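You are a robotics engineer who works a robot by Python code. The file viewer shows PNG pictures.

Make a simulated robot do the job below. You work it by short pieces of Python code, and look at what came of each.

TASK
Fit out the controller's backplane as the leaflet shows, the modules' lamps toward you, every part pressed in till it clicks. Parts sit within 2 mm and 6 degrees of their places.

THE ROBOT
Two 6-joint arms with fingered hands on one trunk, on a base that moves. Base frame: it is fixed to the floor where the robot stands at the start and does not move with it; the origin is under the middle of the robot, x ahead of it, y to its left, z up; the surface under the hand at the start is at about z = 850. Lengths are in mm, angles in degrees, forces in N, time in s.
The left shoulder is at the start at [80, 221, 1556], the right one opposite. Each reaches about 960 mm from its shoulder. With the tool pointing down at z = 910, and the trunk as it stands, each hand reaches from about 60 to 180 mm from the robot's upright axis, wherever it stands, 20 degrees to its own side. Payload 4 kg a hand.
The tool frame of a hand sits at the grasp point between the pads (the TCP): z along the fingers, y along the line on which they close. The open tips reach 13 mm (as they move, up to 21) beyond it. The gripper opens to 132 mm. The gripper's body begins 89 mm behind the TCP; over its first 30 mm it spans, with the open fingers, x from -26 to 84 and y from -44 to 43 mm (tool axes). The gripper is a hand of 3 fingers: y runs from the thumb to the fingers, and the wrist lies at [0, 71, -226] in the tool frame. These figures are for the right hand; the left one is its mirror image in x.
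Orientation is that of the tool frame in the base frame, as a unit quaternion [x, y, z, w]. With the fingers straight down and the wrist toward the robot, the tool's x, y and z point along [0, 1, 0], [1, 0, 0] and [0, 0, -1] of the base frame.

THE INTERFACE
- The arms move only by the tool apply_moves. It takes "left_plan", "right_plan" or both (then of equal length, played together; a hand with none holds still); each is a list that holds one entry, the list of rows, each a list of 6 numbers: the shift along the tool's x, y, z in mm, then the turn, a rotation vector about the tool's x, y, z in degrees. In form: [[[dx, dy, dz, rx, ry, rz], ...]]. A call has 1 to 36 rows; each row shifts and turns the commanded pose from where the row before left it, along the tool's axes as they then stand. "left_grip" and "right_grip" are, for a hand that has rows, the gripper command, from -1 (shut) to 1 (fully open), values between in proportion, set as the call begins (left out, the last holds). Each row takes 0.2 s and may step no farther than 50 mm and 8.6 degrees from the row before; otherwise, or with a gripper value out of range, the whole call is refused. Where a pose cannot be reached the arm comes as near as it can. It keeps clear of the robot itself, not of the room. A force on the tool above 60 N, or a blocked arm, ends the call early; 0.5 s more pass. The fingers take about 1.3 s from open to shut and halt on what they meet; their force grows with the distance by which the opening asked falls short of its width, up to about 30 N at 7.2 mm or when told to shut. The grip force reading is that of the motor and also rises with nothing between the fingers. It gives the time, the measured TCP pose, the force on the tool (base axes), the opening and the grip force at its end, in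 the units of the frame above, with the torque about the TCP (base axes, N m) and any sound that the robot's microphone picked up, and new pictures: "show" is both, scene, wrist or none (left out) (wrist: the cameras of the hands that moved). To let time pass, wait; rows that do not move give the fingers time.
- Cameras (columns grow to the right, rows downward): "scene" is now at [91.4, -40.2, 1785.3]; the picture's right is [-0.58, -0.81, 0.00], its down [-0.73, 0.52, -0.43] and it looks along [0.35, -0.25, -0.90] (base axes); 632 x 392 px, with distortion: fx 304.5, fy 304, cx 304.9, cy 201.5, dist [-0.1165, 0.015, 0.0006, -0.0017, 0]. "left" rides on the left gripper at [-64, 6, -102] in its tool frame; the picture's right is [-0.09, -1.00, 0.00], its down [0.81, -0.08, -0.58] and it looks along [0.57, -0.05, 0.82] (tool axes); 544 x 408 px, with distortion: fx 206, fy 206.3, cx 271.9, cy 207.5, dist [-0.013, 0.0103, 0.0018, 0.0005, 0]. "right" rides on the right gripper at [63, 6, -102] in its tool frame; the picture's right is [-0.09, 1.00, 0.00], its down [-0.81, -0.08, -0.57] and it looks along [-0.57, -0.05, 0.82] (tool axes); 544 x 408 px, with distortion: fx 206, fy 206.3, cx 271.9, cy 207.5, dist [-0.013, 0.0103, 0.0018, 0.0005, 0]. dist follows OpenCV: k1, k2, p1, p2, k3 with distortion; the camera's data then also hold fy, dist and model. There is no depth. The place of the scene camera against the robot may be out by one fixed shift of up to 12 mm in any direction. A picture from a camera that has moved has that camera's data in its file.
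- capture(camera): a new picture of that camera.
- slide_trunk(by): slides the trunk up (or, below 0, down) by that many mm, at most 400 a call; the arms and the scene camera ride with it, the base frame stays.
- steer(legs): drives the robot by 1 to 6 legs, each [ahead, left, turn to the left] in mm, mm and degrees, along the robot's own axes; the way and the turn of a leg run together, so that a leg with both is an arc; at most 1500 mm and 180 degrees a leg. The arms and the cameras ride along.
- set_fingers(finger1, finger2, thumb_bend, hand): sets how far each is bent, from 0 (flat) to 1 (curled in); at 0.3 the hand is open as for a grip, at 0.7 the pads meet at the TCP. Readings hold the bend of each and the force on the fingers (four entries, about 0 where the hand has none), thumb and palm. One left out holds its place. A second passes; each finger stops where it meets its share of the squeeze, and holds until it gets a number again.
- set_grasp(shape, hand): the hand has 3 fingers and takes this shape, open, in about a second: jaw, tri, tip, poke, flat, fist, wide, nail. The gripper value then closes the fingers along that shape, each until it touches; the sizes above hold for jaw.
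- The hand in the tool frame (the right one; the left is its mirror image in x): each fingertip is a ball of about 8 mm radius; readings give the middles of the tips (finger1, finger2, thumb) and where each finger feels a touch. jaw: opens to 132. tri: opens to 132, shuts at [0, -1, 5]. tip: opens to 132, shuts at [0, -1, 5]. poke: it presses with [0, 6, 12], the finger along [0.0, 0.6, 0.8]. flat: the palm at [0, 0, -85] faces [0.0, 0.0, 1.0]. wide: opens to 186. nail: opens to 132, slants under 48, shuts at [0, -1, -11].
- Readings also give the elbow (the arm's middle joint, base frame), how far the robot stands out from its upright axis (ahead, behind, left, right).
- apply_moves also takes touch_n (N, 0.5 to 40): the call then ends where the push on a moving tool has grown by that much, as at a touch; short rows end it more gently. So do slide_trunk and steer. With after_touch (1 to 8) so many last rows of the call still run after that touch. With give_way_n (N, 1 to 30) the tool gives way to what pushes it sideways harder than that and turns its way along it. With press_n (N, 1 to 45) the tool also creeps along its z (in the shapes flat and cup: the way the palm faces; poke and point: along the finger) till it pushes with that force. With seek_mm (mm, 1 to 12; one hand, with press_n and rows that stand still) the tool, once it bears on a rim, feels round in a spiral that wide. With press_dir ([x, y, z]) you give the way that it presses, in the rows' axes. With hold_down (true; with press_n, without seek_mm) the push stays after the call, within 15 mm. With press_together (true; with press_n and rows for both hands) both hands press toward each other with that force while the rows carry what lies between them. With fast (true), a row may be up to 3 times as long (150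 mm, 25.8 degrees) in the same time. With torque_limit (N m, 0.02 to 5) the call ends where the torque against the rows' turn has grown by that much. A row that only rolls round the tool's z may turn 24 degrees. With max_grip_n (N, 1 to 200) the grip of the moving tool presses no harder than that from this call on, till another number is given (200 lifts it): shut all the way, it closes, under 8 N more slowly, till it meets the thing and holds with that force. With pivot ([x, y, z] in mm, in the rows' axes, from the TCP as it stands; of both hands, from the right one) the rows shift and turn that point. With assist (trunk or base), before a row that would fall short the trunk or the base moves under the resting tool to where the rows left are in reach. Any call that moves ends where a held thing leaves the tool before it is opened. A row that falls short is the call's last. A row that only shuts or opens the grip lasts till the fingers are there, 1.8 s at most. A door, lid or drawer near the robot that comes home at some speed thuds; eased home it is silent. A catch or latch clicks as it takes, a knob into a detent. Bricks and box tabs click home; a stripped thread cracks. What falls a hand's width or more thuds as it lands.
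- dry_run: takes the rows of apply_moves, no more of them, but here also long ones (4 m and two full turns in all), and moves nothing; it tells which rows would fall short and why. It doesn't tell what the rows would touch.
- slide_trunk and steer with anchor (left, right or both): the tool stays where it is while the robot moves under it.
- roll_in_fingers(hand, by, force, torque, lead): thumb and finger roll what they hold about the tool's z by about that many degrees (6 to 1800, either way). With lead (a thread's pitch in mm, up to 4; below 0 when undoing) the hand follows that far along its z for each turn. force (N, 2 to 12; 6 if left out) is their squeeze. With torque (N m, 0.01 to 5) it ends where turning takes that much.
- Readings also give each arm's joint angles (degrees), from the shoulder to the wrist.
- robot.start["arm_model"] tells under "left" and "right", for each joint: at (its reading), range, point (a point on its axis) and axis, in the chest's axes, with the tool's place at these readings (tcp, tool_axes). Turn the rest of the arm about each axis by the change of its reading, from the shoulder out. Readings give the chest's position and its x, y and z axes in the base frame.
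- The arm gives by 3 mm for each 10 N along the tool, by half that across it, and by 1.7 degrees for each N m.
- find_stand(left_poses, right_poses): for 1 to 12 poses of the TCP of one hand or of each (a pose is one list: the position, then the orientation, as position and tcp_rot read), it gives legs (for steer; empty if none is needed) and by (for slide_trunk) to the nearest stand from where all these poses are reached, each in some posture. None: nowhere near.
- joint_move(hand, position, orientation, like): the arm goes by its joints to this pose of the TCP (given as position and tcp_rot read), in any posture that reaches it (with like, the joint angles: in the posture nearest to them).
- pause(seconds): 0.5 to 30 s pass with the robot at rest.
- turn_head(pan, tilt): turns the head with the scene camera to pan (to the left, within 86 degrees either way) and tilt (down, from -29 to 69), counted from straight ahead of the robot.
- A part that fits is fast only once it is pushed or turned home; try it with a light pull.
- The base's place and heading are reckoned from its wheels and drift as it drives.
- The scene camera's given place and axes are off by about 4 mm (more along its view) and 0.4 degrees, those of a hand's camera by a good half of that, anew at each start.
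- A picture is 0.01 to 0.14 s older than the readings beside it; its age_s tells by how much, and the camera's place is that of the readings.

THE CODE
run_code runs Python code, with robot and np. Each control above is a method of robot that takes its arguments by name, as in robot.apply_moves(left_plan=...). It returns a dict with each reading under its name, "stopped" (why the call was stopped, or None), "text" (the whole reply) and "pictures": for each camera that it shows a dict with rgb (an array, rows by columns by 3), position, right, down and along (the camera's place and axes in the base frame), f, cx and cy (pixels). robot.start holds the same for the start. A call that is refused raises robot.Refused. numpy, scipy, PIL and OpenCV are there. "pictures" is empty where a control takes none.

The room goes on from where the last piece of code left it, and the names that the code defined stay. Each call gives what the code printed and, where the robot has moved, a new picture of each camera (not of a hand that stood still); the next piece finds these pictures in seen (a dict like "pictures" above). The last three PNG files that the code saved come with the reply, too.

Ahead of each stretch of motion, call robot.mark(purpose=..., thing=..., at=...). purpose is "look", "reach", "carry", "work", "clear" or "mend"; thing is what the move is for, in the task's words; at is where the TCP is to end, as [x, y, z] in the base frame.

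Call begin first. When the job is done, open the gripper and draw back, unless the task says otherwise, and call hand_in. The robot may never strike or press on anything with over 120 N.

Request:
begin()

```text
The code runs in /workdir/runs/start0.
clock: 0.0
left_position: [601.4, 219.5, 941.7]
left_tcp_rot: [0.707, 0.707, -0.001, 0.0]
left_force: [0.1, -0.1, -0.8]
left_wrist_torque: [0.04, 0.0, 0.02]
left_grip_width: 132.2
left_gripper_force: 0.1
left_shape: jaw
left_bend: [0.3, 0.3, 0.3]
left_finger forces: [0.1, 0.1, 0.0, 0.1, 0.0, 0.1]
left_fingertips: [[-11.8, 74.2, 5.1], [11.8, 73.8, 5.1], [0.5, -74.2, 3.3]]
left_joint angles: [0.0, 39.1, 0.0, 36.9, 0.0, -115.9, 0.0]
left_elbow: [344.4, 221.5, 1289.8]
right_position: [568.6, -399.8, 942.2]
right_tcp_rot: [0.708, 0.707, -0.001, -0.001]
right_force: [-0.4, 1.3, 0.8]
right_wrist_torque: [-0.03, 0.01, -0.03]
right_grip_width: 132.1
right_gripper_force: 0.1
right_shape: jaw
right_bend: [0.3, 0.3, 0.3]
right_finger forces: [0.1, 0.1, 0.1, 0.0, 0.0, 0.0]
right_fingertips: [[11.8, 73.6, 5.4], [-12.2, 74.3, 4.7], [-0.1, -75.2, 4.0]]
right_joint angles: [17.8, 37.2, 0.0, 40.7, -12.5, -115.8, -19.3]
right_elbow: [326.5, -298.7, 1283.8]
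trunk travel left (down, up): [-808.0, 32.0]
robot x, y, heading: [-2.9, 1.8, 0.0]
stands out: [727.0, 290.0, 292.0, 449.0]
chest position: [6.1, -0.9, 1555.5]
chest axes: [[1.0, 0.0, -0.0035], [0.0, 1.0, 0.0005], [0.0035, -0.0005, 1.0]]
head pan, tilt: [-35.4, 64.1]
at 0 s; pictures: scene, right, left
```

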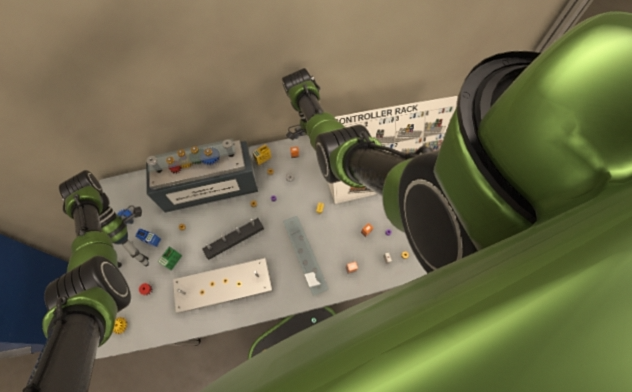

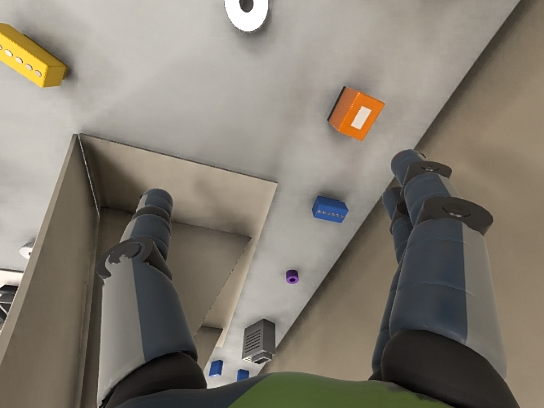

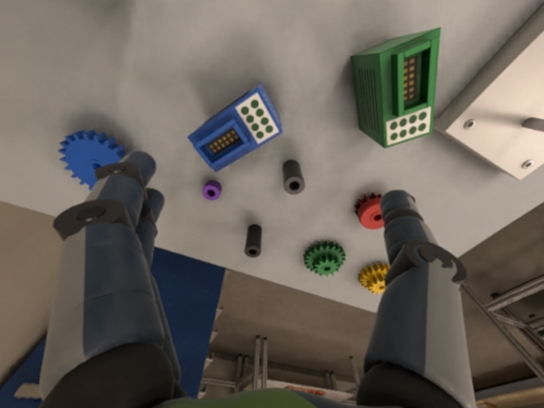

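```python
from PIL import Image
import cv2, json
print(robot.start.keys())
for k,v in robot.start['pictures'].items():
    print(k,{a:b for a,b in v.items() if a!='rgb'})
print(robot.start['arm_model'])
def save(rgb,name,s=2,crop=None):
    im=Image.fromarray(np.asarray(rgb).astype(np.uint8))
    if crop: im=im.crop(crop)
    im=im.resize((int(im.width*s),int(im.height*s)),Image.LANCZOS)
    im.save(name)
save(robot.start['pictures']['scene']['rgb'],'s0.png',3,(60,80,480,370))
print([m for m in dir(robot) if not m.startswith('_')])
```

```text
dict_keys(['stopped', 'text', 'clock', 'left_position', 'left_tcp_rot', 'left_force', 'left_wrist_torque', 'left_grip_width', 'left_gripper_force', 'left_shape', 'left_bend', 'left_finger forces', 'left_fingertips', 'left_joint angles', 'left_elbow', 'right_position', 'right_tcp_rot', 'right_force', 'right_wrist_torque', 'right_grip_width', 'right_gripper_force', 'right_shape', 'right_bend', 'right_finger forces', 'right_fingertips', 'right_joint angles', 'right_elbow', 'trunk travel left (down, up)', 'robot x, y, heading', 'stands out', 'chest position', 'chest axes', 'head pan, tilt', 'pictures', 'arm_model'])
scene {'position': array([  91.4,  -40.2, 1785.3]), 'right': array([-0.5799, -0.8147,  0.0016]), 'down': array([-0.7341,  0.5218, -0.4346]), 'along': array([ 0.3532, -0.2532, -0.9006]), 'f': 304.5, 'cx': 304.9, 'cy': 201.5, 'fy': 304.0, 'dist': array([-0.1165,  0.015 ,  0.0006, -0.0017,  0.    ]), 'model': 'radial', 'age_s': 0.02}
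right {'position': array([ 574.2, -334.8, 1045.6]), 'right': array([ 0.9956, -0.0935, -0.0015]), 'down': array([-0.0756, -0.8146,  0.575 ]), 'along': array([-0.055 , -0.5723, -0.8182]), 'f': 206.0, 'cx': 271.9, 'cy': 207.5, 'fy': 206.3, 'dist': array([-0.013 ,  0.0103,  0.0018,  0.0005,  0.    ]), 'model': 'radial', 'age_s': 0.046}
left {'position': array([ 608. ,  157.2, 1042.8]), 'right': array([-0.9957, -0.093 ,  0.0011]), 'down': array([-0.0753,  0.8136,  0.5764]), 'along': array([-0.0546,  0.5739, -0.8171]), 'f': 206.0, 'cx': 271.9, 'cy': 207.5, 'fy': 206.3, 'dist': array([-0.013 ,  0.0103,  0.0018,  0.0005,  0.    ]), 'model': 'radial', 'age_s': 0.048}
{'left': {'at': [0.0, 39.11, 0.0, 36.88, 0.0, -115.92, 0.0], 'range': [[-107.0, 107.0], [-66.0, 124.0], [0.0, 0.0], [2.0, 147.0], [-164.0, 164.0], [-115.0, 115.0], [-172.0, 172.0]], 'point': [[74.2, 221.7, 103.9], [74.6, 221.6, 0.3], [145.8, 221.6, -86.8], [341.5, 221.5, -265.8], [438.7, 221.5, -328.8], [664.5, 221.4, -384.4], [619.8, 221.4, -438.2]], 'axis': [[-0.0035, 0.0005, 1.0], [0.0, -1.0, 0.0005], [0.0, 0.0, 0.0], [0.0, -1.0, 0.0005], [-0.9711, 0.0001, 0.2388], [0.0, -1.0, 0.0005], [0.6392, 0.0003, 0.769]], 'slides': [False, False, False, False, False, False, False], 'tcp': [594.9, 221.3, -610.3], 'tool_axes': [[0.0, 1.0, -0.0005], [1.0, 0.0, 0.0047], [0.0047, -0.0005, -1.0]]}, 'right': {'at': [17.77, 37.2, 0.0, 40.66, -12.55, -115.8, -19.35], 'range': [[-107.0, 107.0], [-66.0, 124.0], [0.0, 0.0], [2.0, 147.0], [-164.0, 164.0], [-115.0, 115.0], [-172.0, 172.0]], 'point': [[74.2, -220.0, 104.1], [74.6, -220.0, 0.5], [139.7, -240.8, -88.9], [320.2, -298.6, -274.4], [414.7, -328.8, -334.1], [631.4, -398.3, -382.3], [586.7, -398.3, -436.2]], 'axis': [[0.0035, -0.0005, -1.0], [-0.3052, -0.9523, -0.0006], [0.0, 0.0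, 0.0], [-0.3052, -0.9523, -0.0006], [0.9317, -0.2985, -0.207], [-0.2551, -0.9434, 0.212], [-0.6383, -0.0004, -0.7698]], 'slides': [False, False, False, False, False, False, False], 'tcp': [562.0, -398.4, -608.3], 'tool_axes': [[0.0001, 1.0, -0.0005], [1.0, -0.0001, 0.0058], [0.0058, -0.0005, -1.0]]}}
['Refused', 'start']
at 0 s; pictures: s0.png
```

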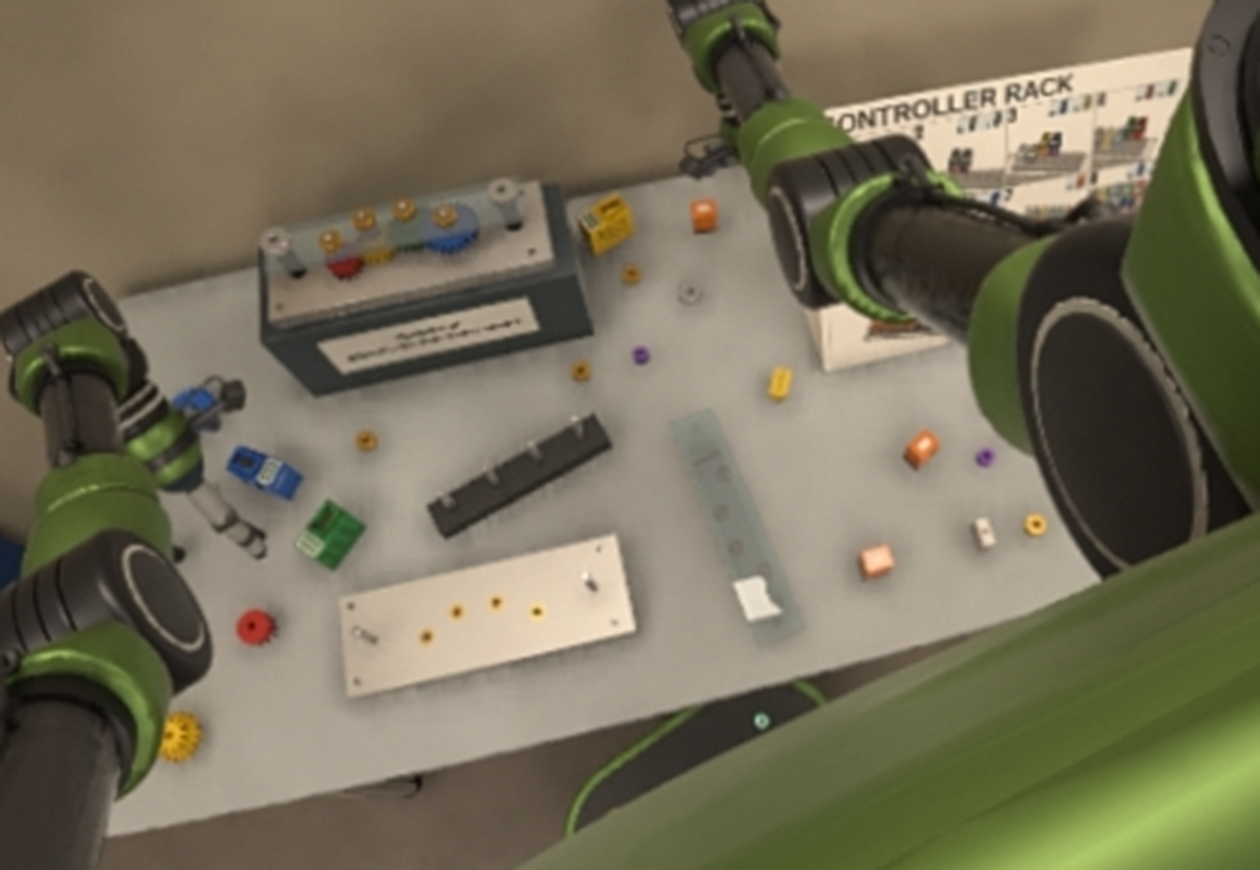

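```python
def camK(c):
    return np.array([[c['f'],0,c['cx']],[0,c.get('fy',c['f']),c['cy']],[0,0,1.]])
def camR(c):
    return np.array([c['right'],c['down'],c['along']],float)
def ray(c,u,v):
    p=cv2.undistortPointsIter(np.array([[[u,v]]],float),camK(c),np.array(c['dist'],float),None,None,(cv2.TERM_CRITERIA_COUNT|cv2.TERM_CRITERIA_EPS,100,1e-9))[0,0]
    d=camR(c).T@np.array([p[0],p[1],1.])
    return d/np.linalg.norm(d)
def bp(c,u,v,z=850):
    d=ray(c,u,v);o=np.array(c['position'],float)
    return o+d*(z-o[2])/d[2]
def proj(c,P):
    P=np.atleast_2d(np.array(P,float))
    Q=(P-np.array(c['position']))@camR(c).T
    x=Q[:,0]/Q[:,2];y=Q[:,1]/Q[:,2]
    k1,k2,p1,p2,k3=c['dist'];r2=x*x+y*y
    rad=1+k1*r2+k2*r2**2+k3*r2**3
    xd=x*rad+2*p1*x*y+p2*(r2+2*x*x);yd=y*rad+p1*(r2+2*y*y)+2*p2*x*y
    return np.stack([c['f']*xd+c['cx'],c.get('fy',c['f'])*yd+c['cy']],1)
def tri(obs):
    A=np.zeros((3,3));b=np.zeros(3)
    for c,u,v in obs:
        d=ray(c,u,v);M=np.eye(3)-np.outer(d,d);A+=M;b+=M@np.array(c['position'])
    P=np.linalg.solve(A,b)
    return P,[float(np.linalg.norm(proj(c,P)[0]-[u,v])) for c,u,v in obs]
S0=robot.start['pictures']
c=S0['scene']
np.set_printoptions(precision=1,suppress=True)
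for n,(u,v) in dict(far1=(101,179),far2=(300,138),near1=(97,357),near2=(425,275),green=(170,258),blue=(148,237),yellow=(263,155),orange=(294,152),boxcorner=(336,203)).items():
    print(n,bp(c,u,v))
robot.mark(purpose='look',thing='leaflet and backplane',at=[568.6,-399.8,942.2])
r=robot.turn_head(pan=-70,tilt=50)
print(r['text'])
S1=r['pictures']['scene']
```

```text
far1 [975.5 262.7 850. ]
far2 [ 688.5 -444.3  850. ]
near1 [397.8 487.9 850. ]
near2 [  31.8 -461.6  850. ]
green [544.4 165.4 850. ]
blue [653.3 197.6 850. ]
yellow [ 703.9 -287.8  850. ]
orange [ 648.2 -388.8  850. ]
boxcorner [ 392.2 -386.3  850. ]
clock: 1.4
left_position: [601.1, 219.3, 941.5]
left_tcp_rot: [0.707, 0.707, -0.001, -0.002]
left_force: [-0.4, -0.1, -0.8]
left_wrist_torque: [0.01, -0.01, 0.04]
left_grip_width: 132.2
left_gripper_force: 0.1
left_shape: jaw
left_bend: [0.3, 0.3, 0.3]
left_finger forces: [0.0, 0.0, 0.0, 0.0, 0.0, 0.1]
left_fingertips: [[-11.8, 74.2, 5.1], [11.8, 73.8, 5.1], [0.5, -74.2, 3.3]]
left_joint angles: [0.0, 39.1, 0.0, 36.8, 0.0, -115.9, 0.0]
left_elbow: [345.2, 220.3, 1292.1]
right_position: [568.9, -399.9, 942.4]
right_tcp_rot: [0.708, 0.707, 0.0, -0.001]
right_force: [0.0, -0.3, 0.6]
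right_wrist_torque: [0.02, 0.03, 0.01]
right_grip_width: 132.1
right_gripper_force: 0.0
right_shape: jaw
right_bend: [0.3, 0.3, 0.3]
right_finger forces: [0.0, 0.0, 0.1, 0.0, 0.0, 0.1]
right_fingertips: [[11.8, 73.6, 5.4], [-12.2, 74.3, 4.7], [-0.1, -75.2, 4.0]]
right_joint angles: [17.8, 37.4, 0.0, 40.4, -12.5, -115.8, -19.3]
right_elbow: [324.4, -300.7, 1281.1]
trunk travel left (down, up): [-808.0, 32.0]
robot x, y, heading: [-2.9, 1.8, 0.0]
stands out: [727.0, 290.0, 292.0, 449.0]
chest position: [6.2, -0.9, 1555.5]
chest axes: [[1.0, 0.0, -0.0035], [0.0, 1.0, 0.0005], [0.0035, -0.0005, 1.0]]
head pan, tilt: [-69.9, 49.9]
at 1 s; pictures: scene
```

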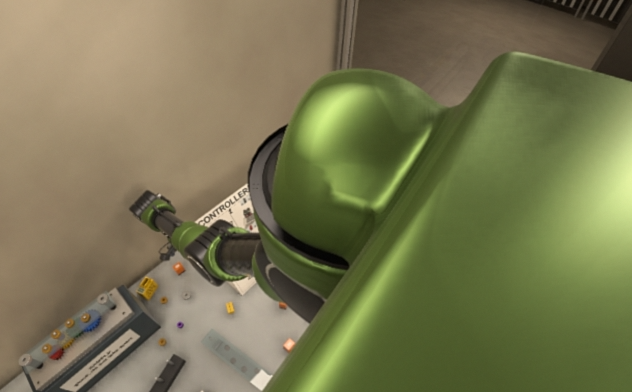

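```python
c=S0['right']
for n,(u,v) in dict(c1=(78,134),c2=(277,182),c3=(250,238),blue=(330,210),orange=(355,115),purple=(292,277),grey=(259,345),blue2=(216,368),blue3=(243,375),thing=(8,300),white=(25,250),edge1=(520,0),edge2=(265,370)).items():
    print(n,bp(c,u,v))
save(c['rgb'],'r0.png',2.5)
save(S1['rgb'],'s1.png',4,(120,160,340,392))
```

```text
c1 [ 388.9 -371.2  850. ]
c2 [ 569.6 -439.   850. ]
c3 [ 528.3 -517.   850. ]
blue [ 628.4 -481.4  850. ]
orange [ 643.6 -378.8  850. ]
purple [ 579.4 -602.7  850. ]
grey [ 498.6 -833.9  850. ]
blue2 [ 371.1 -958.2  850. ]
blue3 [  431.3 -1014.4   850. ]
thing [ 104.6 -617.1  850. ]
white [ 221.7 -509.7  850. ]
edge1 [ 741.9 -317.7  850. ]
edge2 [ 494.8 -983.1  850. ]
at 1 s; pictures: r0.png, s1.png
```

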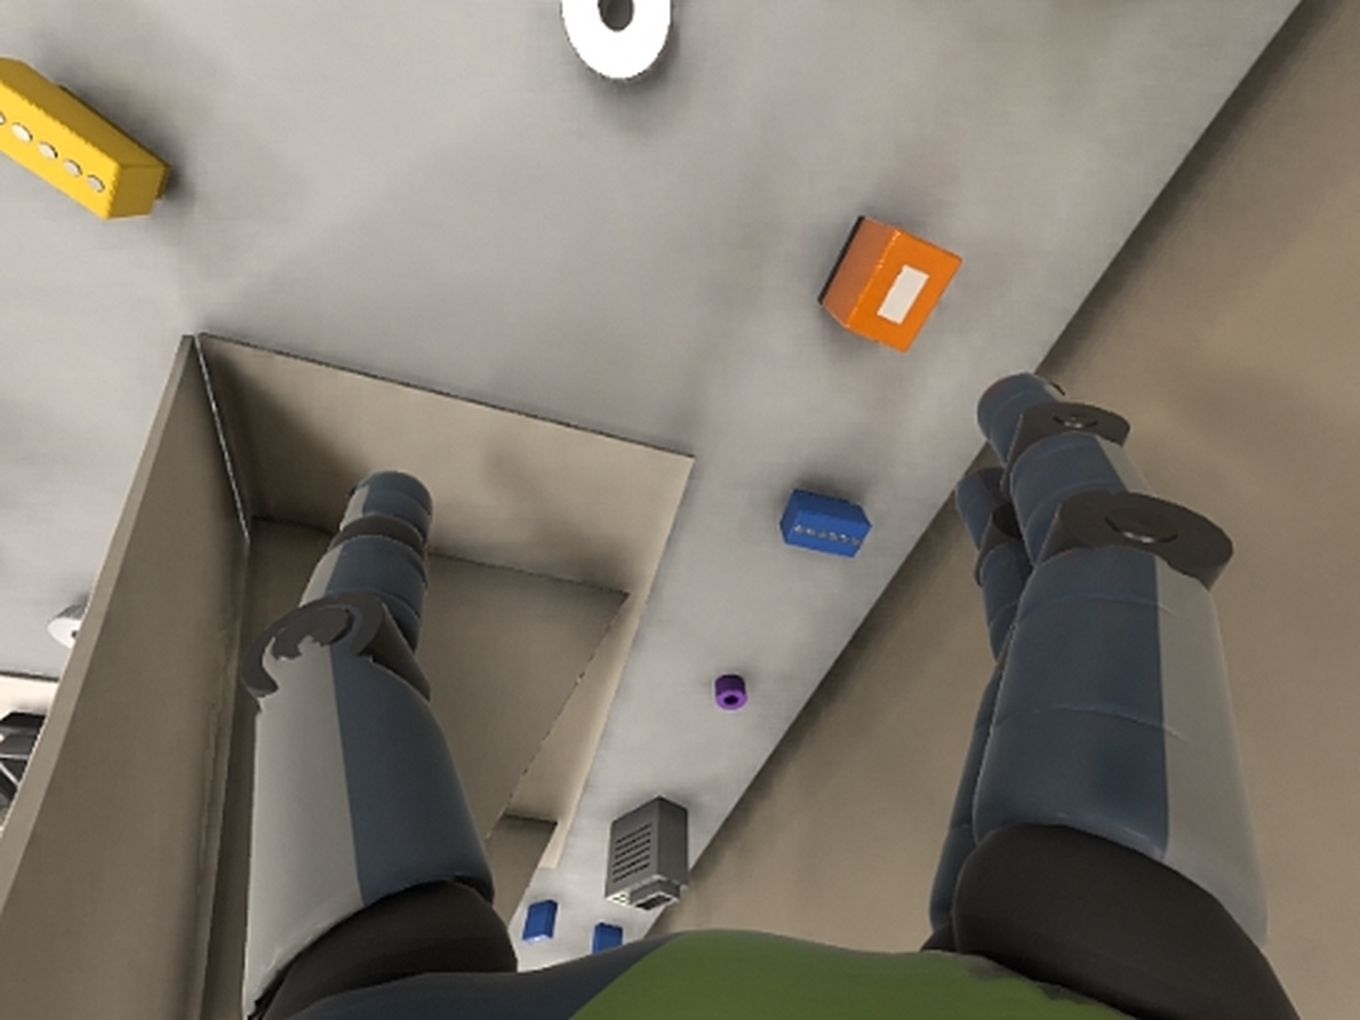

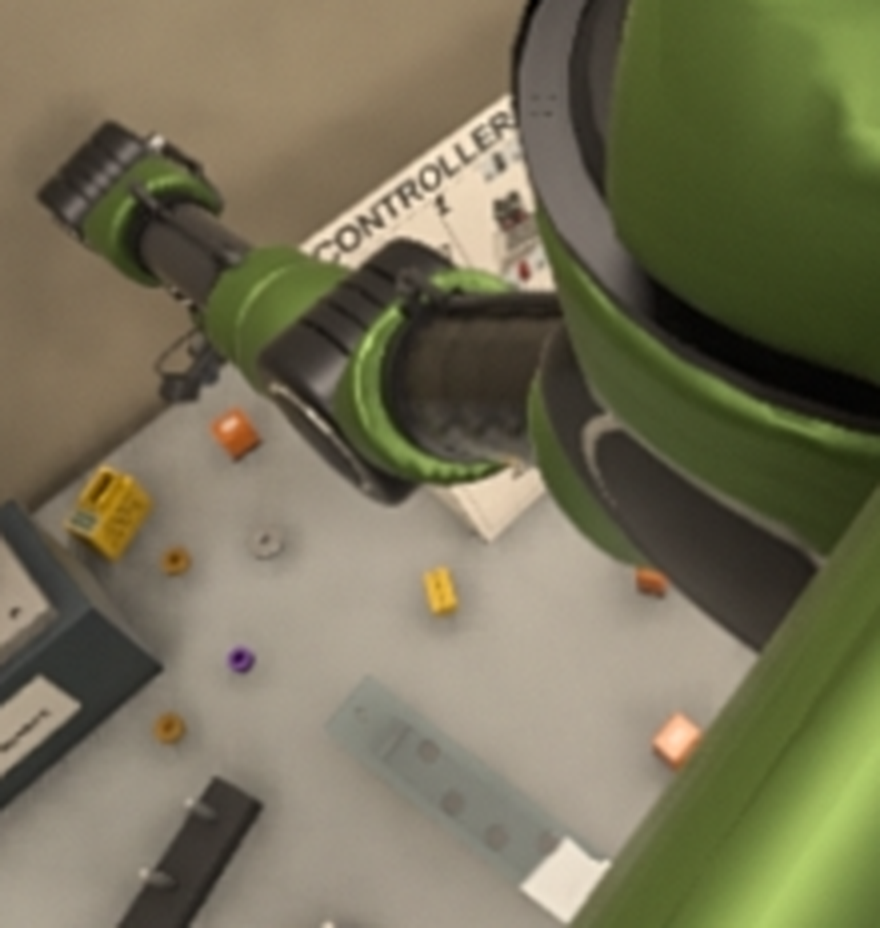

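```python
th=np.radians(-21.3)
n_=np.array([np.cos(th),np.sin(th),0]);t_=np.array([-np.sin(th),np.cos(th),0])
def nt(P): return np.array([P@n_,P@t_,P[2]])
c=S0['scene']
for (u,v) in [(335,116),(456,96),(336,203),(329,180)]:
    for z in (850,950,1050,1100,1150,1200):
        print((u,v),z,nt(bp(c,u,v,z)))
c=S0['right']
for (u,v) in [(76,135),(30,262),(0,355),(100,210),(85,405)]:
    print((u,v),[nt(bp(c,u,v,z)) for z in (850,900,950)])
c=S1
for (u,v) in [(196,221),(247,184)]:
    print((u,v),[nt(bp(c,u,v,z)) for z in (1050,1100,1150,1200)])
```

```text
(335, 116) 850 [ 876.5 -325.9  850. ]
(335, 116) 950 [ 793.4 -291.5  950. ]
(335, 116) 1050 [ 710.4 -257.1 1050. ]
(335, 116) 1100 [ 668.8 -239.9 1100. ]
(335, 116) 1150 [ 627.3 -222.7 1150. ]
(335, 116) 1200 [ 585.8 -205.5 1200. ]
(456, 96) 850 [ 871.7 -878.7  850. ]
(456, 96) 950 [ 789.2 -785.2  950. ]
(456, 96) 1050 [ 706.6 -691.7 1050. ]
(456, 96) 1100 [ 665.4 -644.9 1100. ]
(456, 96) 1150 [ 624.1 -598.2 1150. ]
(456, 96) 1200 [ 582.8 -551.4 1200. ]
(336, 203) 850 [ 505.7 -217.4  850. ]
(336, 203) 950 [ 462.3 -194.6  950. ]
(336, 203) 1050 [ 418.9 -171.9 1050. ]
(336, 203) 1100 [ 397.2 -160.5 1100. ]
(336, 203) 1150 [ 375.5 -149.1 1150. ]
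(336, 203) 1200 [ 353.8 -137.7 1200. ]
(329, 180) 850 [ 598.3 -219.4  850. ]
(329, 180) 950 [ 545.  -196.4  950. ]
(329, 180) 1050 [ 491.7 -173.4 1050. ]
(329, 180) 1100 [ 465.  -161.9 1100. ]
(329, 180) 1150 [ 438.4 -150.4 1150. ]
(329, 180) 1200 [ 411.7 -138.9 1200. ]
(76, 135) [array([ 495.2, -206.1,  850. ]), array([ 536.4, -179.9,  900. ]), array([ 577.7, -153.6,  950. ])]
(30, 262) [array([ 389. , -420.4,  850. ]), array([ 457.4, -339.4,  900. ]), array([ 525.8, -258.3,  950. ])]
(0, 355) [array([ 219. , -788.2,  850. ]), array([ 330.9, -613.1,  900. ]), array([ 442.7, -438.1,  950. ])]
(100, 210) [array([ 500.4, -294.5,  850. ]), array([ 540.3, -245.6,  900. ]), array([ 580.2, -196.8,  950. ])]
(85, 405) [array([  303. , -1206.1,   850. ]), array([ 393.4, -924.2,  900. ]), array([ 483.8, -642.3,  950. ])]
(196, 221) [array([ 707.6, -244.2, 1050. ]), array([ 666.7, -231.4, 1100. ]), array([ 625.9, -218.7, 1150. ]), array([ 585. , -205.9, 1200. ])]
(247, 184) [array([ 706.1, -455.2, 1050. ]), array([ 665.4, -428.5, 1100. ]), array([ 624.6, -401.8, 1150. ]), array([ 583.8, -375. , 1200. ])]
at 1 s; pictures: none, as the robot has not moved
```

```python
from scipy.spatial.transform import Rotation as Rot
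from scipy.optimize import least_squares
AM=robot.start['arm_model']
JI=[0,1,3,4,5,6]
def fk(hand,q7,pts=False):
    m=AM[hand]
    R=np.eye(3);p=np.zeros(3);P=[]
    for i in range(7):
        a=np.array(m['axis'][i]);pt=np.array(m['point'][i])
        P.append(R@pt+p)
        if np.linalg.norm(a)<0.5: continue
        a=a/np.linalg.norm(a)
        Ri=Rot.from_rotvec(a*np.radians(q7[i]-m['at'][i])).as_matrix()
        p=R@(pt-Ri@pt)+p;R=R@Ri
    T=R@np.array(m['tcp'])+p;RT=R@np.array(m['tool_axes']).T
    return (T,RT,np.array(P)) if pts else (T,RT)
for h in ('left','right'):
    T,RT=fk(h,r[h+'_joint angles'])
    C=np.array(r['chest axes']).T
    print(h,C@T+r['chest position'],r[h+'_position']);print(np.round(C@RT,3).tolist(),np.round(Rot.from_quat(r[h+'_tcp_rot']).as_matrix(),3).tolist())
def ik(hand,T,RT,q0):
    rg=np.array(AM[hand]['range'])[JI]
    def full(x):
        q=np.zeros(7);q[JI]=x;return q
    def f(x):
        t,R=fk(hand,full(x))
        return np.r_[t-T,200*Rot.from_matrix(R@RT.T).as_rotvec()]
    x0=np.clip(np.array(q0,float)[JI],rg[:,0]+1e-3,rg[:,1]-1e-3)
    s=least_squares(f,x0,bounds=(rg[:,0],rg[:,1]),max_nfev=60)
    return full(s.x),float(np.linalg.norm(s.fun))
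def Rdown(yaw,tilt=0):
    # tool z down, tool y at heading yaw; tilt about tool x
    y=np.array([np.cos(np.radians(yaw)),np.sin(np.radians(yaw)),0]);z=np.array([0,0,-1.]);x=np.cross(y,z)
    return np.stack([x,y,z],1)@Rot.from_euler('x',tilt,degrees=True).as_matrix()
def ik_all(hand,T,RT):
    sols=[]
    for q5 in (-140,-70,0,70,140):
        for q6 in (-60,60):
            for q7 in (-120,0,120):
                q,e=ik(hand,T,RT,[0,20,0,60,q5,q6,q7])
                if e<1 and not any(np.abs(q-s).max()<2 for s in sols): sols.append(q)
    return sols
import time
t0=time.time()
for yaw in (0,45,90,135,180,-135,-90,-45):
    print(yaw,ik_all('right',np.array([400,-150,-655.]),Rdown(yaw)))
print(time.time()-t0)
```

```text
left [598.5 220.7 942.8] [601.1, 219.3, 941.5]
[[-0.0, 1.0, -0.0], [1.0, -0.0, 0.0], [0.0, -0.0, -1.0]] [[0.0, 1.0, -0.004], [1.0, 0.0, 0.001], [0.001, -0.004, -1.0]]
right [ 566.6 -399.3  945.6] [568.9, -399.9, 942.4]
[[0.001, 1.0, 0.002], [1.0, -0.001, 0.001], [0.001, 0.002, -1.0]] [[0.001, 1.0, -0.001], [1.0, -0.001, 0.001], [0.001, -0.001, -1.0]]
0 []
45 []
90 [array([ -23.5,   -3.7,    0. ,   91. ,  -37.1, -102.8,  -69.9]), array([-23.5,  -3.7,   0. ,  91. , 142.9, 102.8, 110. ])]
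135 [array([ -23.7,  -11.9,    0. ,   98.9,  -38.4,  -74.2, -104.8]), array([-23.7, -11.9,   0. ,  98.9, 141.6,  74.2,  75.2])]
180 [array([ -15.5,  -17.4,    0. ,  103.4,  -13.3,  -48. , -159. ])]
-135 [array([  -4.2,  -15.6,    0. ,  102. , -150.2,   57.9,  -50.4]), array([ -4.2, -15.6,   0. , 102. ,  29.8, -57.9, 129.7])]
-90 [array([   0.1,   -8.2,    0. ,   95.4, -139.9,   88.1,  -91.7]), array([  0.1,  -8.2,   0. ,  95.4,  40.1, -88.1,  88.3])]
-45 [array([  -3.1,   -0.5,    0. ,   87.4, -148.7,  113. , -126.1]), array([  -3.1,   -0.5,    0. ,   87.4,   31.4, -113. ,   53.9])]
16.564680099487305
at 1 s; pictures: none, as the robot has not moved
```

```python
def rodr(a,t):
    K=np.array([[0,-a[2],a[1]],[a[2],0,-a[0]],[-a[1],a[0],0]])
    return np.eye(3)+np.sin(t)*K+(1-np.cos(t))*K@K
_M={}
for h in ('left','right'):
    m=AM[h];ax=np.array(m['axis'])[JI];ax/=np.linalg.norm(ax,axis=1)[:,None]
    U,_,Vt=np.linalg.svd(np.array(m['tool_axes']).T)
    _M[h]=(ax,np.array(m['point'])[JI],np.array(m['at'])[JI],np.array(m['tcp']),U@Vt,np.array(m['range'])[JI])
def fk6(h,x):
    ax,pt,at,tcp,ta,rg=_M[h]
    R=np.eye(3);p=np.zeros(3);P=np.zeros((6,3));A=np.zeros((6,3))
    for i in range(6):
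        P[i]=R@pt[i]+p;A[i]=R@ax[i]
        Ri=rodr(ax[i],np.radians(x[i]-at[i]))
        p=R@(pt[i]-Ri@pt[i])+p;R=R@Ri
    return R@tcp+p,R@ta,P,A
def rv(R): return cv2.Rodrigues(np.ascontiguousarray(R,dtype=float))[0].ravel()
def ik6(h,T,RT,x0,it=40):
    rg=_M[h][5];x=np.array(x0,float)
    for k in range(it):
        t,R,P,A=fk6(h,x)
        e=np.r_[T-t,200*rv(RT@R.T)]
        if np.linalg.norm(e)<0.05: break
        J=np.vstack([np.cross(A,t-P).T,200*A.T])
        d=np.degrees(np.linalg.solve(J.T@J+25*np.eye(6),J.T@e))
        m=np.abs(d).max()
        if m>25: d*=25/m
        x=np.clip(x+d,rg[:,0]-1,rg[:,1]+1)
    t,R,P,A=fk6(h,x)
    return x,float(np.linalg.norm(np.r_[T-t,200*rv(RT@R.T)]))
def ikall(h,T,RT):
    sols=[]
    for q5,q6 in ((-130,60),(130,60),(-50,-60),(50,-60),(0,40),(0,-40),(-130,-60),(130,-60)):
        for q7 in (-110,110):
            q,e=ik6(h,T,RT,[0,10,80,q5,q6,q7])
            if e<1 and not any(np.abs(q-s).max()<2 for s in sols): sols.append(q)
    return sols
ST=dict(r)
def upd(r):
    ST.update({k:v for k,v in r.items() if k not in('pictures',)})
    return r
def pose(h): return np.array(ST[h+'_position'],float),Rot.from_quat(ST[h+'_tcp_rot']).as_matrix()
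def chest(): return np.array(ST['chest position'],float),np.array(ST['chest axes'],float).T
def tochest(T,R,ch=None):
    p,C=ch or chest();return C.T@(T-p),C.T@R
def qnow(h): return np.array(ST[h+'_joint angles'])[JI]
from scipy.interpolate import PchipInterpolator
def dense(start,wps,smooth=True,N=400):
    # pose path through waypoints, corners rounded by a pchip
    Ps=[np.array(start[0],float)]+[np.array(w[0],float) for w in wps];Rs=[start[1]]+[w[1] for w in wps]
    L=[0]
    for i in range(len(Ps)-1):
        L.append(L[-1]+max(np.linalg.norm(Ps[i+1]-Ps[i])/50,np.degrees(np.linalg.norm(rv(Rs[i].T@Rs[i+1])))/8.6,1e-3))
    L=np.array(L);s=np.linspace(0,L[-1],N)
    if smooth and len(Ps)>2: P=PchipInterpolator(L,np.array(Ps))(s)
    else: P=np.stack([np.interp(s,L,np.array(Ps)[:,k]) for k in range(3)],1)
    from scipy.spatial.transform import Slerp
    R=Slerp(L,Rot.from_matrix(np.array(Rs)))(np.clip(s,0,L[-1]))
    return P,R
def sample(start,wps,step=42,ang=7.6,n=None,smooth=True):
    P,R=dense(start,wps,smooth)
    d=np.maximum(np.linalg.norm(np.diff(P,axis=0),axis=1)/step,np.degrees((R[:-1].inv()*R[1:]).magnitude())/ang)
    cs=np.r_[0,np.cumsum(d+1e-9)]
    if n is None: n=max(1,int(np.ceil(cs[-1]-1e-4)))
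    from scipy.spatial.transform import Slerp
    s=np.linspace(0,cs[-1],n+1)[1:]
    Pp=np.stack([np.interp(s,cs,P[:,k]) for k in range(3)],1);Rr=Slerp(cs,R)(np.clip(s,0,cs[-1])).as_matrix()
    return list(zip(Pp,Rr))
def torows(start,poses):
    rows=[];p,R=start
    for P,Q in poses:
        rows.append([float(v) for v in np.r_[R.T@(P-p),np.degrees(rv(R.T@Q))]]);p,R=P,Q
    return rows
def simq(h,poses,q=None,ch=None,verbose=True):
    q=qnow(h) if q is None else q;out=[];p,C=ch or chest()
    for P,R in poses:
        T,RT=tochest(P,R,(p,C));q2,e=ik6(h,T,RT,q)
        pts=fk6(h,q2)[2]@C.T+p
        out.append((q2,e,pts))
        if verbose: print(nt(P),'q',q2,'e %.1f'%e,'elbow',nt(pts[2]),'wrist',nt(pts[4]))
        q=q2
    return out
def B(n,t,z): return n*n_+t*t_+np.array([0,0,z])
HD=-21.3
def RD(yaw,tilt=0): return Rdown(yaw+HD,tilt)
print(nt(pose('right')[0]),nt(pose('left')[0]))
wr=[(B(640,-110,1010),Rdown(15)),(B(480,-90,1090),Rdown(50)),(np.array([350,-230,1100.]),Rdown(90))]
pr=sample(pose('right'),wr)
simq('right',pr)
wl=[(np.array([530,260,1020.]),Rdown(-25)),(np.array([300,380,1100.]),Rdown(-90))]
pl=sample(pose('left'),wl,n=len(pr))
simq('left',pl)
print(robot.dry_run(left_plan=[torows(pose('left'),pl)],right_plan=[torows(pose('right'),pr)])['text'])
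```

```text
[ 675.3 -165.9  942.4] [480.4 422.7 941.5]
[ 663.1 -141.1  971.1] q [  14.5   33.2   52.3  -15.3 -116.   -24.2] e 36.8 elbow [ 391.  -148.5 1262.7] wrist [ 726.7 -108.7 1198.2]
[ 647.1 -118.1  999.5] q [  11.1   29.3   64.5  -19.2 -116.   -30.7] e 73.5 elbow [ 368.4 -138.  1247. ] wrist [ 706.7  -77.  1231.3]
[ 627.3 -101.6 1023.2] q [   7.8   25.7   74.9  -24.3 -116.   -39.1] e 99.2 elbow [ 347.1 -130.6 1234.3] wrist [ 680.8  -50.7 1259.9]
[ 595.6  -93.6 1044.4] q [   4.8   20.9   86.6  -30.5 -116.   -48.8] e 121.6 elbow [ 318.  -128.4 1218.9] wrist [ 641.7  -32.6 1286. ]
[ 560.   -90.6 1062.1] q [   1.9   16.1   97.3  -36.6 -116.   -58.3] e 136.4 elbow [ 288.  -130.  1205.8] wrist [ 598.4  -21.  1306.8]
[ 523.   -90.1 1077.1] q [  -1.    11.3  106.8  -42.3 -116.   -67.6] e 143.2 elbow [ 257.7 -134.6 1195.2] wrist [ 553.5  -13.5 1322.7]
[ 490.3  -90.3 1087.6] q [  -3.7    6.7  114.3  -46.6 -116.   -75.7] e 139.6 elbow [ 229.4 -142.  1187.6] wrist [ 512.6   -9.8 1331.6]
[ 470.   -89.4 1091.7] q [  -5.7    3.2  118.7  -48.5 -116.   -81.6] e 125.2 elbow [ 208.1 -149.7 1183.4] wrist [ 484.6   -8.7 1331.9]
[ 452.5  -88.3 1094.6] q [  -7.6   -0.1  122.4  -49.3 -116.   -86.5] e 108.8 elbow [ 188.2 -158.5 1180.6] wrist [ 459.    -8.9 1331.1]
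[ 436.7  -87.4 1096.8] q [  -9.5   -3.3  125.7  -49.5 -116.   -90.8] e 91.3 elbow [ 169.4 -168.2 1179.1] wrist [ 435.1  -10.2 1330.2]
[ 423.7  -86.8 1098.6] q [ -11.1   -6.3  128.5  -49.2 -116.   -94.7] e 72.3 elbow [ 152.5 -178.4 1178.7] wrist [ 413.9  -12.6 1329.1]
[ 414.4  -86.7 1099.6] q [ -12.4   -9.   130.8  -48.4 -116.   -98.6] e 51.6 elbow [ 138.  -188.2 1179.3] wrist [ 396.4  -16.1 1327.7]
[ 409.6  -87.2 1100. ] q [ -13.   -11.1  132.6  -47.3 -116.  -102.7] e 28.7 elbow [ 126.4 -196.4 1180.4] wrist [ 383.7  -20.7 1326.4]
[459.  426.1 966.9] q [   0.    32.9   52.4   -5.5 -116.    -8.5] e 49.1 elbow [ 214.4  320.7 1261.3] wrist [ 528.9  443.6 1195.1]
[437.  429.5 990.7] q [   0.2   27.9   65.7  -12.2 -116.   -19. ] e 87.1 elbow [ 189.3  311.4 1241.8] wrist [ 509.2  437.1 1225.2]
[ 414.   432.8 1010.7] q [   0.2   23.8   76.3  -19.6 -116.   -30.8] e 109.4 elbow [ 168.   303.2 1227.8] wrist [ 487.4  429.2 1250.1]
[ 389.9  436.  1025.1] q [   0.4   20.    84.6  -26.9 -116.   -42.8] e 115.7 elbow [ 147.3  295.7 1216.2] wrist [ 463.6  421.8 1265.5]
[ 365.   439.2 1037.9] q [   0.9   16.3   91.9  -33.5 -116.   -54.6] e 112.1 elbow [ 126.1  288.5 1206.3] wrist [ 437.9  415.9 1276.7]
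[ 339.6  442.4 1050.3] q [   1.8   12.5   98.7  -39.  -116.   -65.8] e 101.6 elbow [ 104.   281.3 1197.8] wrist [ 409.9  411.6 1286.2]
[ 313.5  445.5 1061.9] q [   3.     8.7  105.3  -43.1 -116.   -76.2] e 85.9 elbow [  80.7  273.6 1190.7] wrist [ 379.7  408.6 1294.5]
[ 286.7  448.5 1072.4] q [   4.6    4.7  111.6  -45.6 -116.   -85.6] e 66.3 elbow [  56.4  264.8 1185. ] wrist [ 347.5  406.2 1302.1]
[ 259.2  451.5 1081.6] q [   6.7    0.5  117.7  -46.6 -116.   -94.2] e 43.4 elbow [  31.4  254.3 1181. ] wrist [ 313.6  404.  1308.9]
[ 231.   454.5 1089.3] q [   9.2   -3.8  123.5  -46.3 -116.  -102.2] e 17.7 elbow [   6.2  241.5 1179. ] wrist [ 278.5  401.8 1315.1]
[ 202.   457.4 1095. ] q [  12.3   -8.3  128.9  -44.6 -113.9 -109.8] e 0.0 elbow [ -18.6  225.9 1179.1] wrist [ 242.7  399.6 1320.6]
[ 172.1  460.2 1098.7] q [  16.4  -12.9  133.8  -41.7 -107.5 -117.3] e 0.0 elbow [ -42.1  206.2 1181.7] wrist [ 205.6  397.9 1324.3]
[ 141.5  463.  1100. ] q [  22.   -17.8  137.9  -37.3 -100.1 -125.4] e 0.0 elbow [ -62.1  181.1 1187. ] wrist [ 167.1  397.1 1325.5]
left hand would fall short: row 1, 2, 3, 4, 5, 6, 7, 8, 9, 10, 11, 12, 13 (row 1: joint 5 at its end (1 is at the shoulder); short by 34.0 mm and 7.0 degrees; another posture of the arm reaches the last pose; with assist the robot looks for a place from which the rows are in reach)
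right hand would fall short: row 1, 2, 3, 4, 5, 6, 7, 8, 9, 10 (row 1: joint 5 at its end (1 is at the shoulder); short by 40.0 mm and 6.0 degrees; no clear posture reaches the last pose from here; it does with the base 71.0 mm ahead and 71.0 to the left; it does with the tool turned by [11.0, -11.0, 0.0] degrees about the base axes; with assist the robot looks for a place from which the rows are in reach)
left fingertips at the last pose, as now bent (base frame): [[286.0, 308.0, 1095.0], [310.0, 308.0, 1095.0], [298.0, 457.0, 1096.0]]
right fingertips at the last pose, as now bent (base frame): [[335.0, -155.0, 1096.0], [359.0, -155.0, 1096.0], [348.0, -304.0, 1097.0]]
at 1 s; pictures: scene
```

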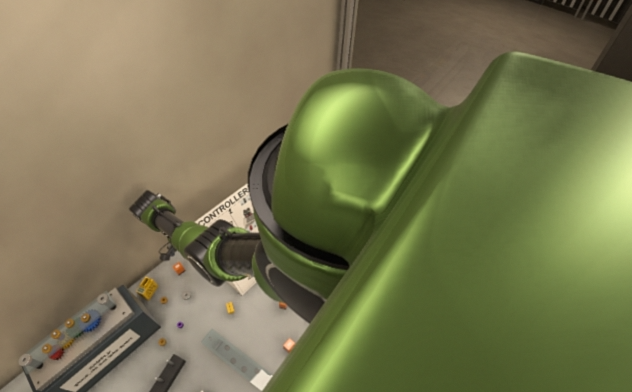

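```python
def jwps(h,qs,ch=None,m=12):
    # poses along a smooth joint-space path from the present joints through qs
    p,C=ch or chest();Q=np.array([qnow(h)]+list(qs),float)
    L=np.r_[0,np.cumsum(np.linalg.norm(np.diff(Q,axis=0),axis=1)+1e-6)]
    f=PchipInterpolator(L,Q);s=np.linspace(0,L[-1],m+1)[1:]
    T0,R0,_,_=fk6(h,Q[0]);P0,RR0=pose(h)
    dT=P0-(C@T0+p);out=[]
    for si in s:
        T,R,_,_=fk6(h,f(si));out.append((C@T+p+dT*(1-si/L[-1]),C@R))
    return out
qR=ikall('right',*tochest(np.array([340,-240,1060.]),Rdown(115)));print(qR)
qL=ikall('left',*tochest(np.array([320,330,1060.]),Rdown(-105)));print(qL)
qRt=[q for q in qR if q[4]<0][0];qLt=[q for q in qL if q[4]<0][0]
wr=jwps('right',[np.array([6,33,54,-18,-112,-30.]),qRt]);pr=sample(pose('right'),wr)
wl=jwps('left',[qLt]);pl=sample(pose('left'),wl)
n=max(len(pr),len(pl));pr=sample(pose('right'),wr,n=n);pl=sample(pose('left'),wl,n=n)
simq('right',pr);simq('left',pl)
for P,R in pr: print('thumb',nt(P+R@[0,-84,0]),'fing',nt(P+R@[0,84,0]))
print(robot.dry_run(left_plan=[torows(pose('left'),pl)],right_plan=[torows(pose('right'),pr)])['text'])
c=S0['scene']
for uv in [(257,191),(165,211)]: print(nt(bp(c,*uv)))
for uv in [(240,141),(147,164),(250,166),(150,190)]: print([nt(bp(c,*uv,z)) for z in (950,1000,1050)])
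print([nt(bp(c,197,341,z)) for z in (0,400,700)])
```

```text
[array([-11.1, -20.7, 132.9, 140.9,  98.4,  65.3]), array([ -11.1,  -20.7,  132.9,  -39.1,  -98.4, -114.7])]
[array([ 10.5, -22.3, 134. , 144.5,  91.5,  57. ]), array([  10.5,  -22.3,  134. ,  -35.5,  -91.5, -123. ])]
[ 687.1 -130.   949.9] q [  13.8   37.5   41.5  -13.8 -113.4  -21.6] e 0.0 elbow [ 411.9 -142.7 1281.4] wrist [ 737.6  -99.8 1178.9]
[694.9 -97.6 957.9] q [  10.2   35.9   46.1  -15.6 -112.5  -24.7] e 0.0 elbow [ 401.7 -128.4 1274.3] wrist [ 729.   -64.4 1189.5]
[699.6 -68.  966.4] q [   7.2   34.3   50.7  -17.3 -111.5  -28.4] e 0.0 elbow [ 390.8 -117.2 1267.2] wrist [ 718.   -34.8 1199.7]
[699.8 -43.7 975.2] q [   4.6   32.    56.2  -19.1 -110.5  -32.8] e 0.0 elbow [ 376.8 -110.1 1257.8] wrist [ 703.2  -12.2 1209.5]
[697.2 -24.6 984. ] q [   2.6   29.5   61.9  -21.  -109.4  -37.8] e 0.0 elbow [ 361.8 -106.6 1248. ] wrist [ 686.5    3.5 1218.5]
[689.2  -8.  992.5] q [   0.6   26.7   67.8  -22.9 -108.3  -43.1] e 0.0 elbow [ 344.6 -104.9 1237.5] wrist [ 666.3   16.8 1226.5]
[ 678.4    5.9 1000.3] q [  -1.3   23.8   73.5  -24.7 -107.1  -48.5] e 0.0 elbow [ 327.1 -105.  1227.7] wrist [ 644.7   27.3 1233.3]
[ 662.5   15.8 1007.4] q [  -3.1   20.4   79.6  -26.5 -106.   -54.3] e 0.0 elbow [ 306.9 -107.9 1217.4] wrist [ 619.8   33.9 1239.2]
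[ 642.7   21.4 1013.6] q [  -4.7   16.7   85.7  -28.3 -104.8  -60.3] e 0.0 elbow [ 285.2 -113.2 1207.4] wrist [ 592.6   37.  1244.2]
[ 619.5   22.2 1019.1] q [  -6.3   12.9   91.8  -30.1 -103.8  -66.6] e 0.0 elbow [ 262.2 -120.8 1198.4] wrist [ 564.1   36.6 1248.4]
[ 593.1   17.4 1023.8] q [  -7.6    8.6   98.   -31.8 -102.8  -73.3] e 0.0 elbow [ 237.6 -131.3 1190.5] wrist [ 534.1   32.1 1252.3]
[ 563.9    7.3 1028.2] q [  -8.6    4.1  104.3  -33.4 -101.8  -80.2] e 0.0 elbow [ 211.3 -144.4 1184.2] wrist [ 502.9   23.6 1256.1]
[ 532.2   -7.5 1032.7] q [  -9.6   -0.8  110.6  -34.9 -100.9  -87.2] e 0.0 elbow [ 183.5 -159.7 1180.1] wrist [ 470.7   12.2 1260.1]
[ 499.   -27.7 1037.9] q [ -10.3   -5.9  116.8  -36.2 -100.   -94.4] e 0.0 elbow [ 154.7 -177.  1178.7] wrist [ 438.5   -2.5 1265. ]
[ 466.1  -50.6 1044. ] q [ -10.8  -10.9  122.5  -37.4  -99.5 -101.5] e 0.0 elbow [ 126.8 -194.5 1180.2] wrist [ 408.2  -18.3 1270.9]
[ 434.5  -74.8 1051.3] q [ -11.   -15.8  127.9  -38.3  -99.  -108.2] e 0.0 elbow [  99.8 -211.8 1184.5] wrist [ 379.8  -34.7 1277.8]
[ 404.  -100.1 1060. ] q [ -11.1  -20.7  132.9  -39.1  -98.4 -114.7] e 0.0 elbow [  73.4 -228.7 1191.5] wrist [ 352.8  -51.3 1285.6]
[479.2 425.1 933.8] q [   0.4   36.6   40.4   -2.  -113.7   -6.7] e 0.0 elbow [ 230.9  328.8 1277. ] wrist [ 532.5  448.8 1162.9]
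[476.8 427.2 928.3] q [   1.    33.    46.2   -4.  -112.5  -13.6] e 0.0 elbow [ 213.4  324.6 1261.8] wrist [ 517.6  449.3 1160.1]
[471.2 428.2 924.8] q [   1.6   29.2   52.2   -5.9 -111.2  -20.7] e 0.0 elbow [ 194.2  319.3 1247. ] wrist [ 500.4  448.9 1158.5]
[463.3 428.7 923.2] q [   2.2   25.6   58.    -8.1 -110.   -27.8] e 0.0 elbow [ 175.1  313.4 1233.9] wrist [ 482.9  447.3 1158. ]
[453.2 428.6 923.4] q [   2.8   22.    63.8  -10.2 -108.7  -34.9] e 0.0 elbow [ 155.4  306.8 1222.2] wrist [ 464.1  445.  1159. ]
[440.5 428.  925.2] q [   3.5   18.3   69.6  -12.2 -107.3  -42.1] e 0.0 elbow [ 134.9  299.5 1211.6] wrist [ 444.   442.1 1161.1]
[425.5 427.1 928.9] q [   4.1   14.7   75.4  -14.3 -105.9  -49.3] e 0.0 elbow [ 114.1  291.5 1202.5] wrist [ 423.1  438.1 1165. ]
[408.2 425.9 934. ] q [   4.7   11.    81.2  -16.4 -104.6  -56.6] e 0.0 elbow [  93.1  282.8 1194.9] wrist [ 401.6  433.1 1170.2]
[388.8 424.6 940.8] q [   5.3    7.4   87.   -18.5 -103.1  -63.9] e 0.0 elbow [  71.6  273.4 1188.6] wrist [ 379.1  427.4 1176.9]
[367.4 423.4 949.1] q [   6.     3.6   92.9  -20.6 -101.7  -71.2] e 0.0 elbow [  49.9  263.3 1183.8] wrist [ 355.7  421.  1185.2]
[344.2 422.3 959.1] q [   6.6   -0.    98.8  -22.8 -100.3  -78.6] e 0.0 elbow [  28.5  252.7 1180.7] wrist [ 332.4  413.4 1195. ]
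[319.4 421.5 970.8] q [  7.2  -3.7 104.6 -24.9 -98.9 -85.9] e 0.0 elbow [   7.   241.5 1179. ] wrist [ 308.4  405.1 1206.3]
[293.1 421.2 984.4] q [  7.9  -7.5 110.5 -27.  -97.4 -93.4] e 0.0 elbow [ -14.5  229.6 1178.9] wrist [ 283.8  396.2 1219.2]
[ 265.6  421.2 1000. ] q [   8.5  -11.2  116.4  -29.2  -96.  -100.8] e 0.0 elbow [ -35.6  217.4 1180.4] wrist [ 259.3  386.4 1233.7]
[ 237.1  421.7 1017.7] q [   9.1  -14.9  122.3  -31.4  -94.6 -108.2] e 0.0 elbow [ -56.2  204.9 1183.5] wrist [ 235.   375.9 1249.6]
[ 207.8  422.5 1037.8] q [   9.8  -18.6  128.2  -33.5  -93.1 -115.6] e 0.0 elbow [ -76.4  191.9 1188.1] wrist [ 210.5  364.8 1267. ]
[ 178.2  423.7 1060. ] q [  10.5  -22.3  134.   -35.5  -91.5 -123. ] e 0.0 elbow [ -95.9  178.6 1194.3] wrist [ 186.   353.4 1285.5]
thumb [ 612.9 -169.2  945.5] fing [761.3 -90.8 954.3]
thumb [ 626.1 -145.   949.2] fing [763.8 -50.2 966.6]
thumb [ 637.3 -122.9  953.7] fing [761.9 -13.1 979.1]
thumb [ 645.1 -105.3  958.9] fing [754.5  18.  991.5]
thumb [651.  -92.1 964.7] fing [ 743.3   42.8 1003.4]
thumb [652.3 -80.5 971.2] fing [ 726.1   64.4 1013.8]
thumb [651.5 -70.4 978. ] fing [ 705.3   82.3 1022.7]
thumb [646.  -63.4 984.9] fing [ 679.1   95.  1029.9]
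thumb [636.7 -59.6 992.1] fing [ 648.8  102.3 1035.2]
thumb [623.9 -59.4 999.4] fing [ 615.   103.7 1038.7]
thumb [ 607.7  -63.5 1006.8] fing [ 578.4   98.4 1040.8]
thumb [ 588.3  -71.9 1014.4] fing [ 539.5   86.4 1042.1]
thumb [ 565.8  -83.8 1022.3] fing [ 498.6   68.8 1043.1]
thumb [ 541.  -100.1 1030.9] fing [ 457.    44.8 1044.8]
thumb [ 515.3 -118.6 1040. ] fing [ 417.    17.4 1047.9]
thumb [ 489.8 -138.  1049.6] fing [ 379.1  -11.7 1052.9]
thumb [ 464.7 -158.1 1060. ] fing [ 343.2  -42.1 1060. ]
every row is in reach
left fingertips at the last pose, as now bent (base frame): [[287.0, 264.0, 1055.0], [310.0, 257.0, 1055.0], [337.0, 404.0, 1056.0]]
right fingertips at the last pose, as now bent (base frame): [[295.0, -177.0, 1056.0], [317.0, -167.0, 1056.0], [369.0, -307.0, 1057.0]]
[617.   35.5 850. ]
[619.  358.8 850. ]
[array([766.2,  54.1, 950. ]), array([ 726.3,   50.6, 1000. ]), array([ 686.4,   47.1, 1050. ])]
[array([754.7, 374.4, 950. ]), array([ 715.5,  351.7, 1000. ]), array([ 676.3,  329. , 1050. ])]
[array([657.9,  37.3, 950. ]), array([ 624.4,   34.8, 1000. ]), array([ 591. ,   32.3, 1050. ])]
[array([650.5, 365.5, 950. ]), array([ 617.6,  343.4, 1000. ]), array([ 584.6,  321.2, 1050. ])]
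[array([251.6, 565.6,   0. ]), array([217.6, 437.9, 400. ]), array([192.1, 342.2, 700. ])]
at 1 s; pictures: scene
```

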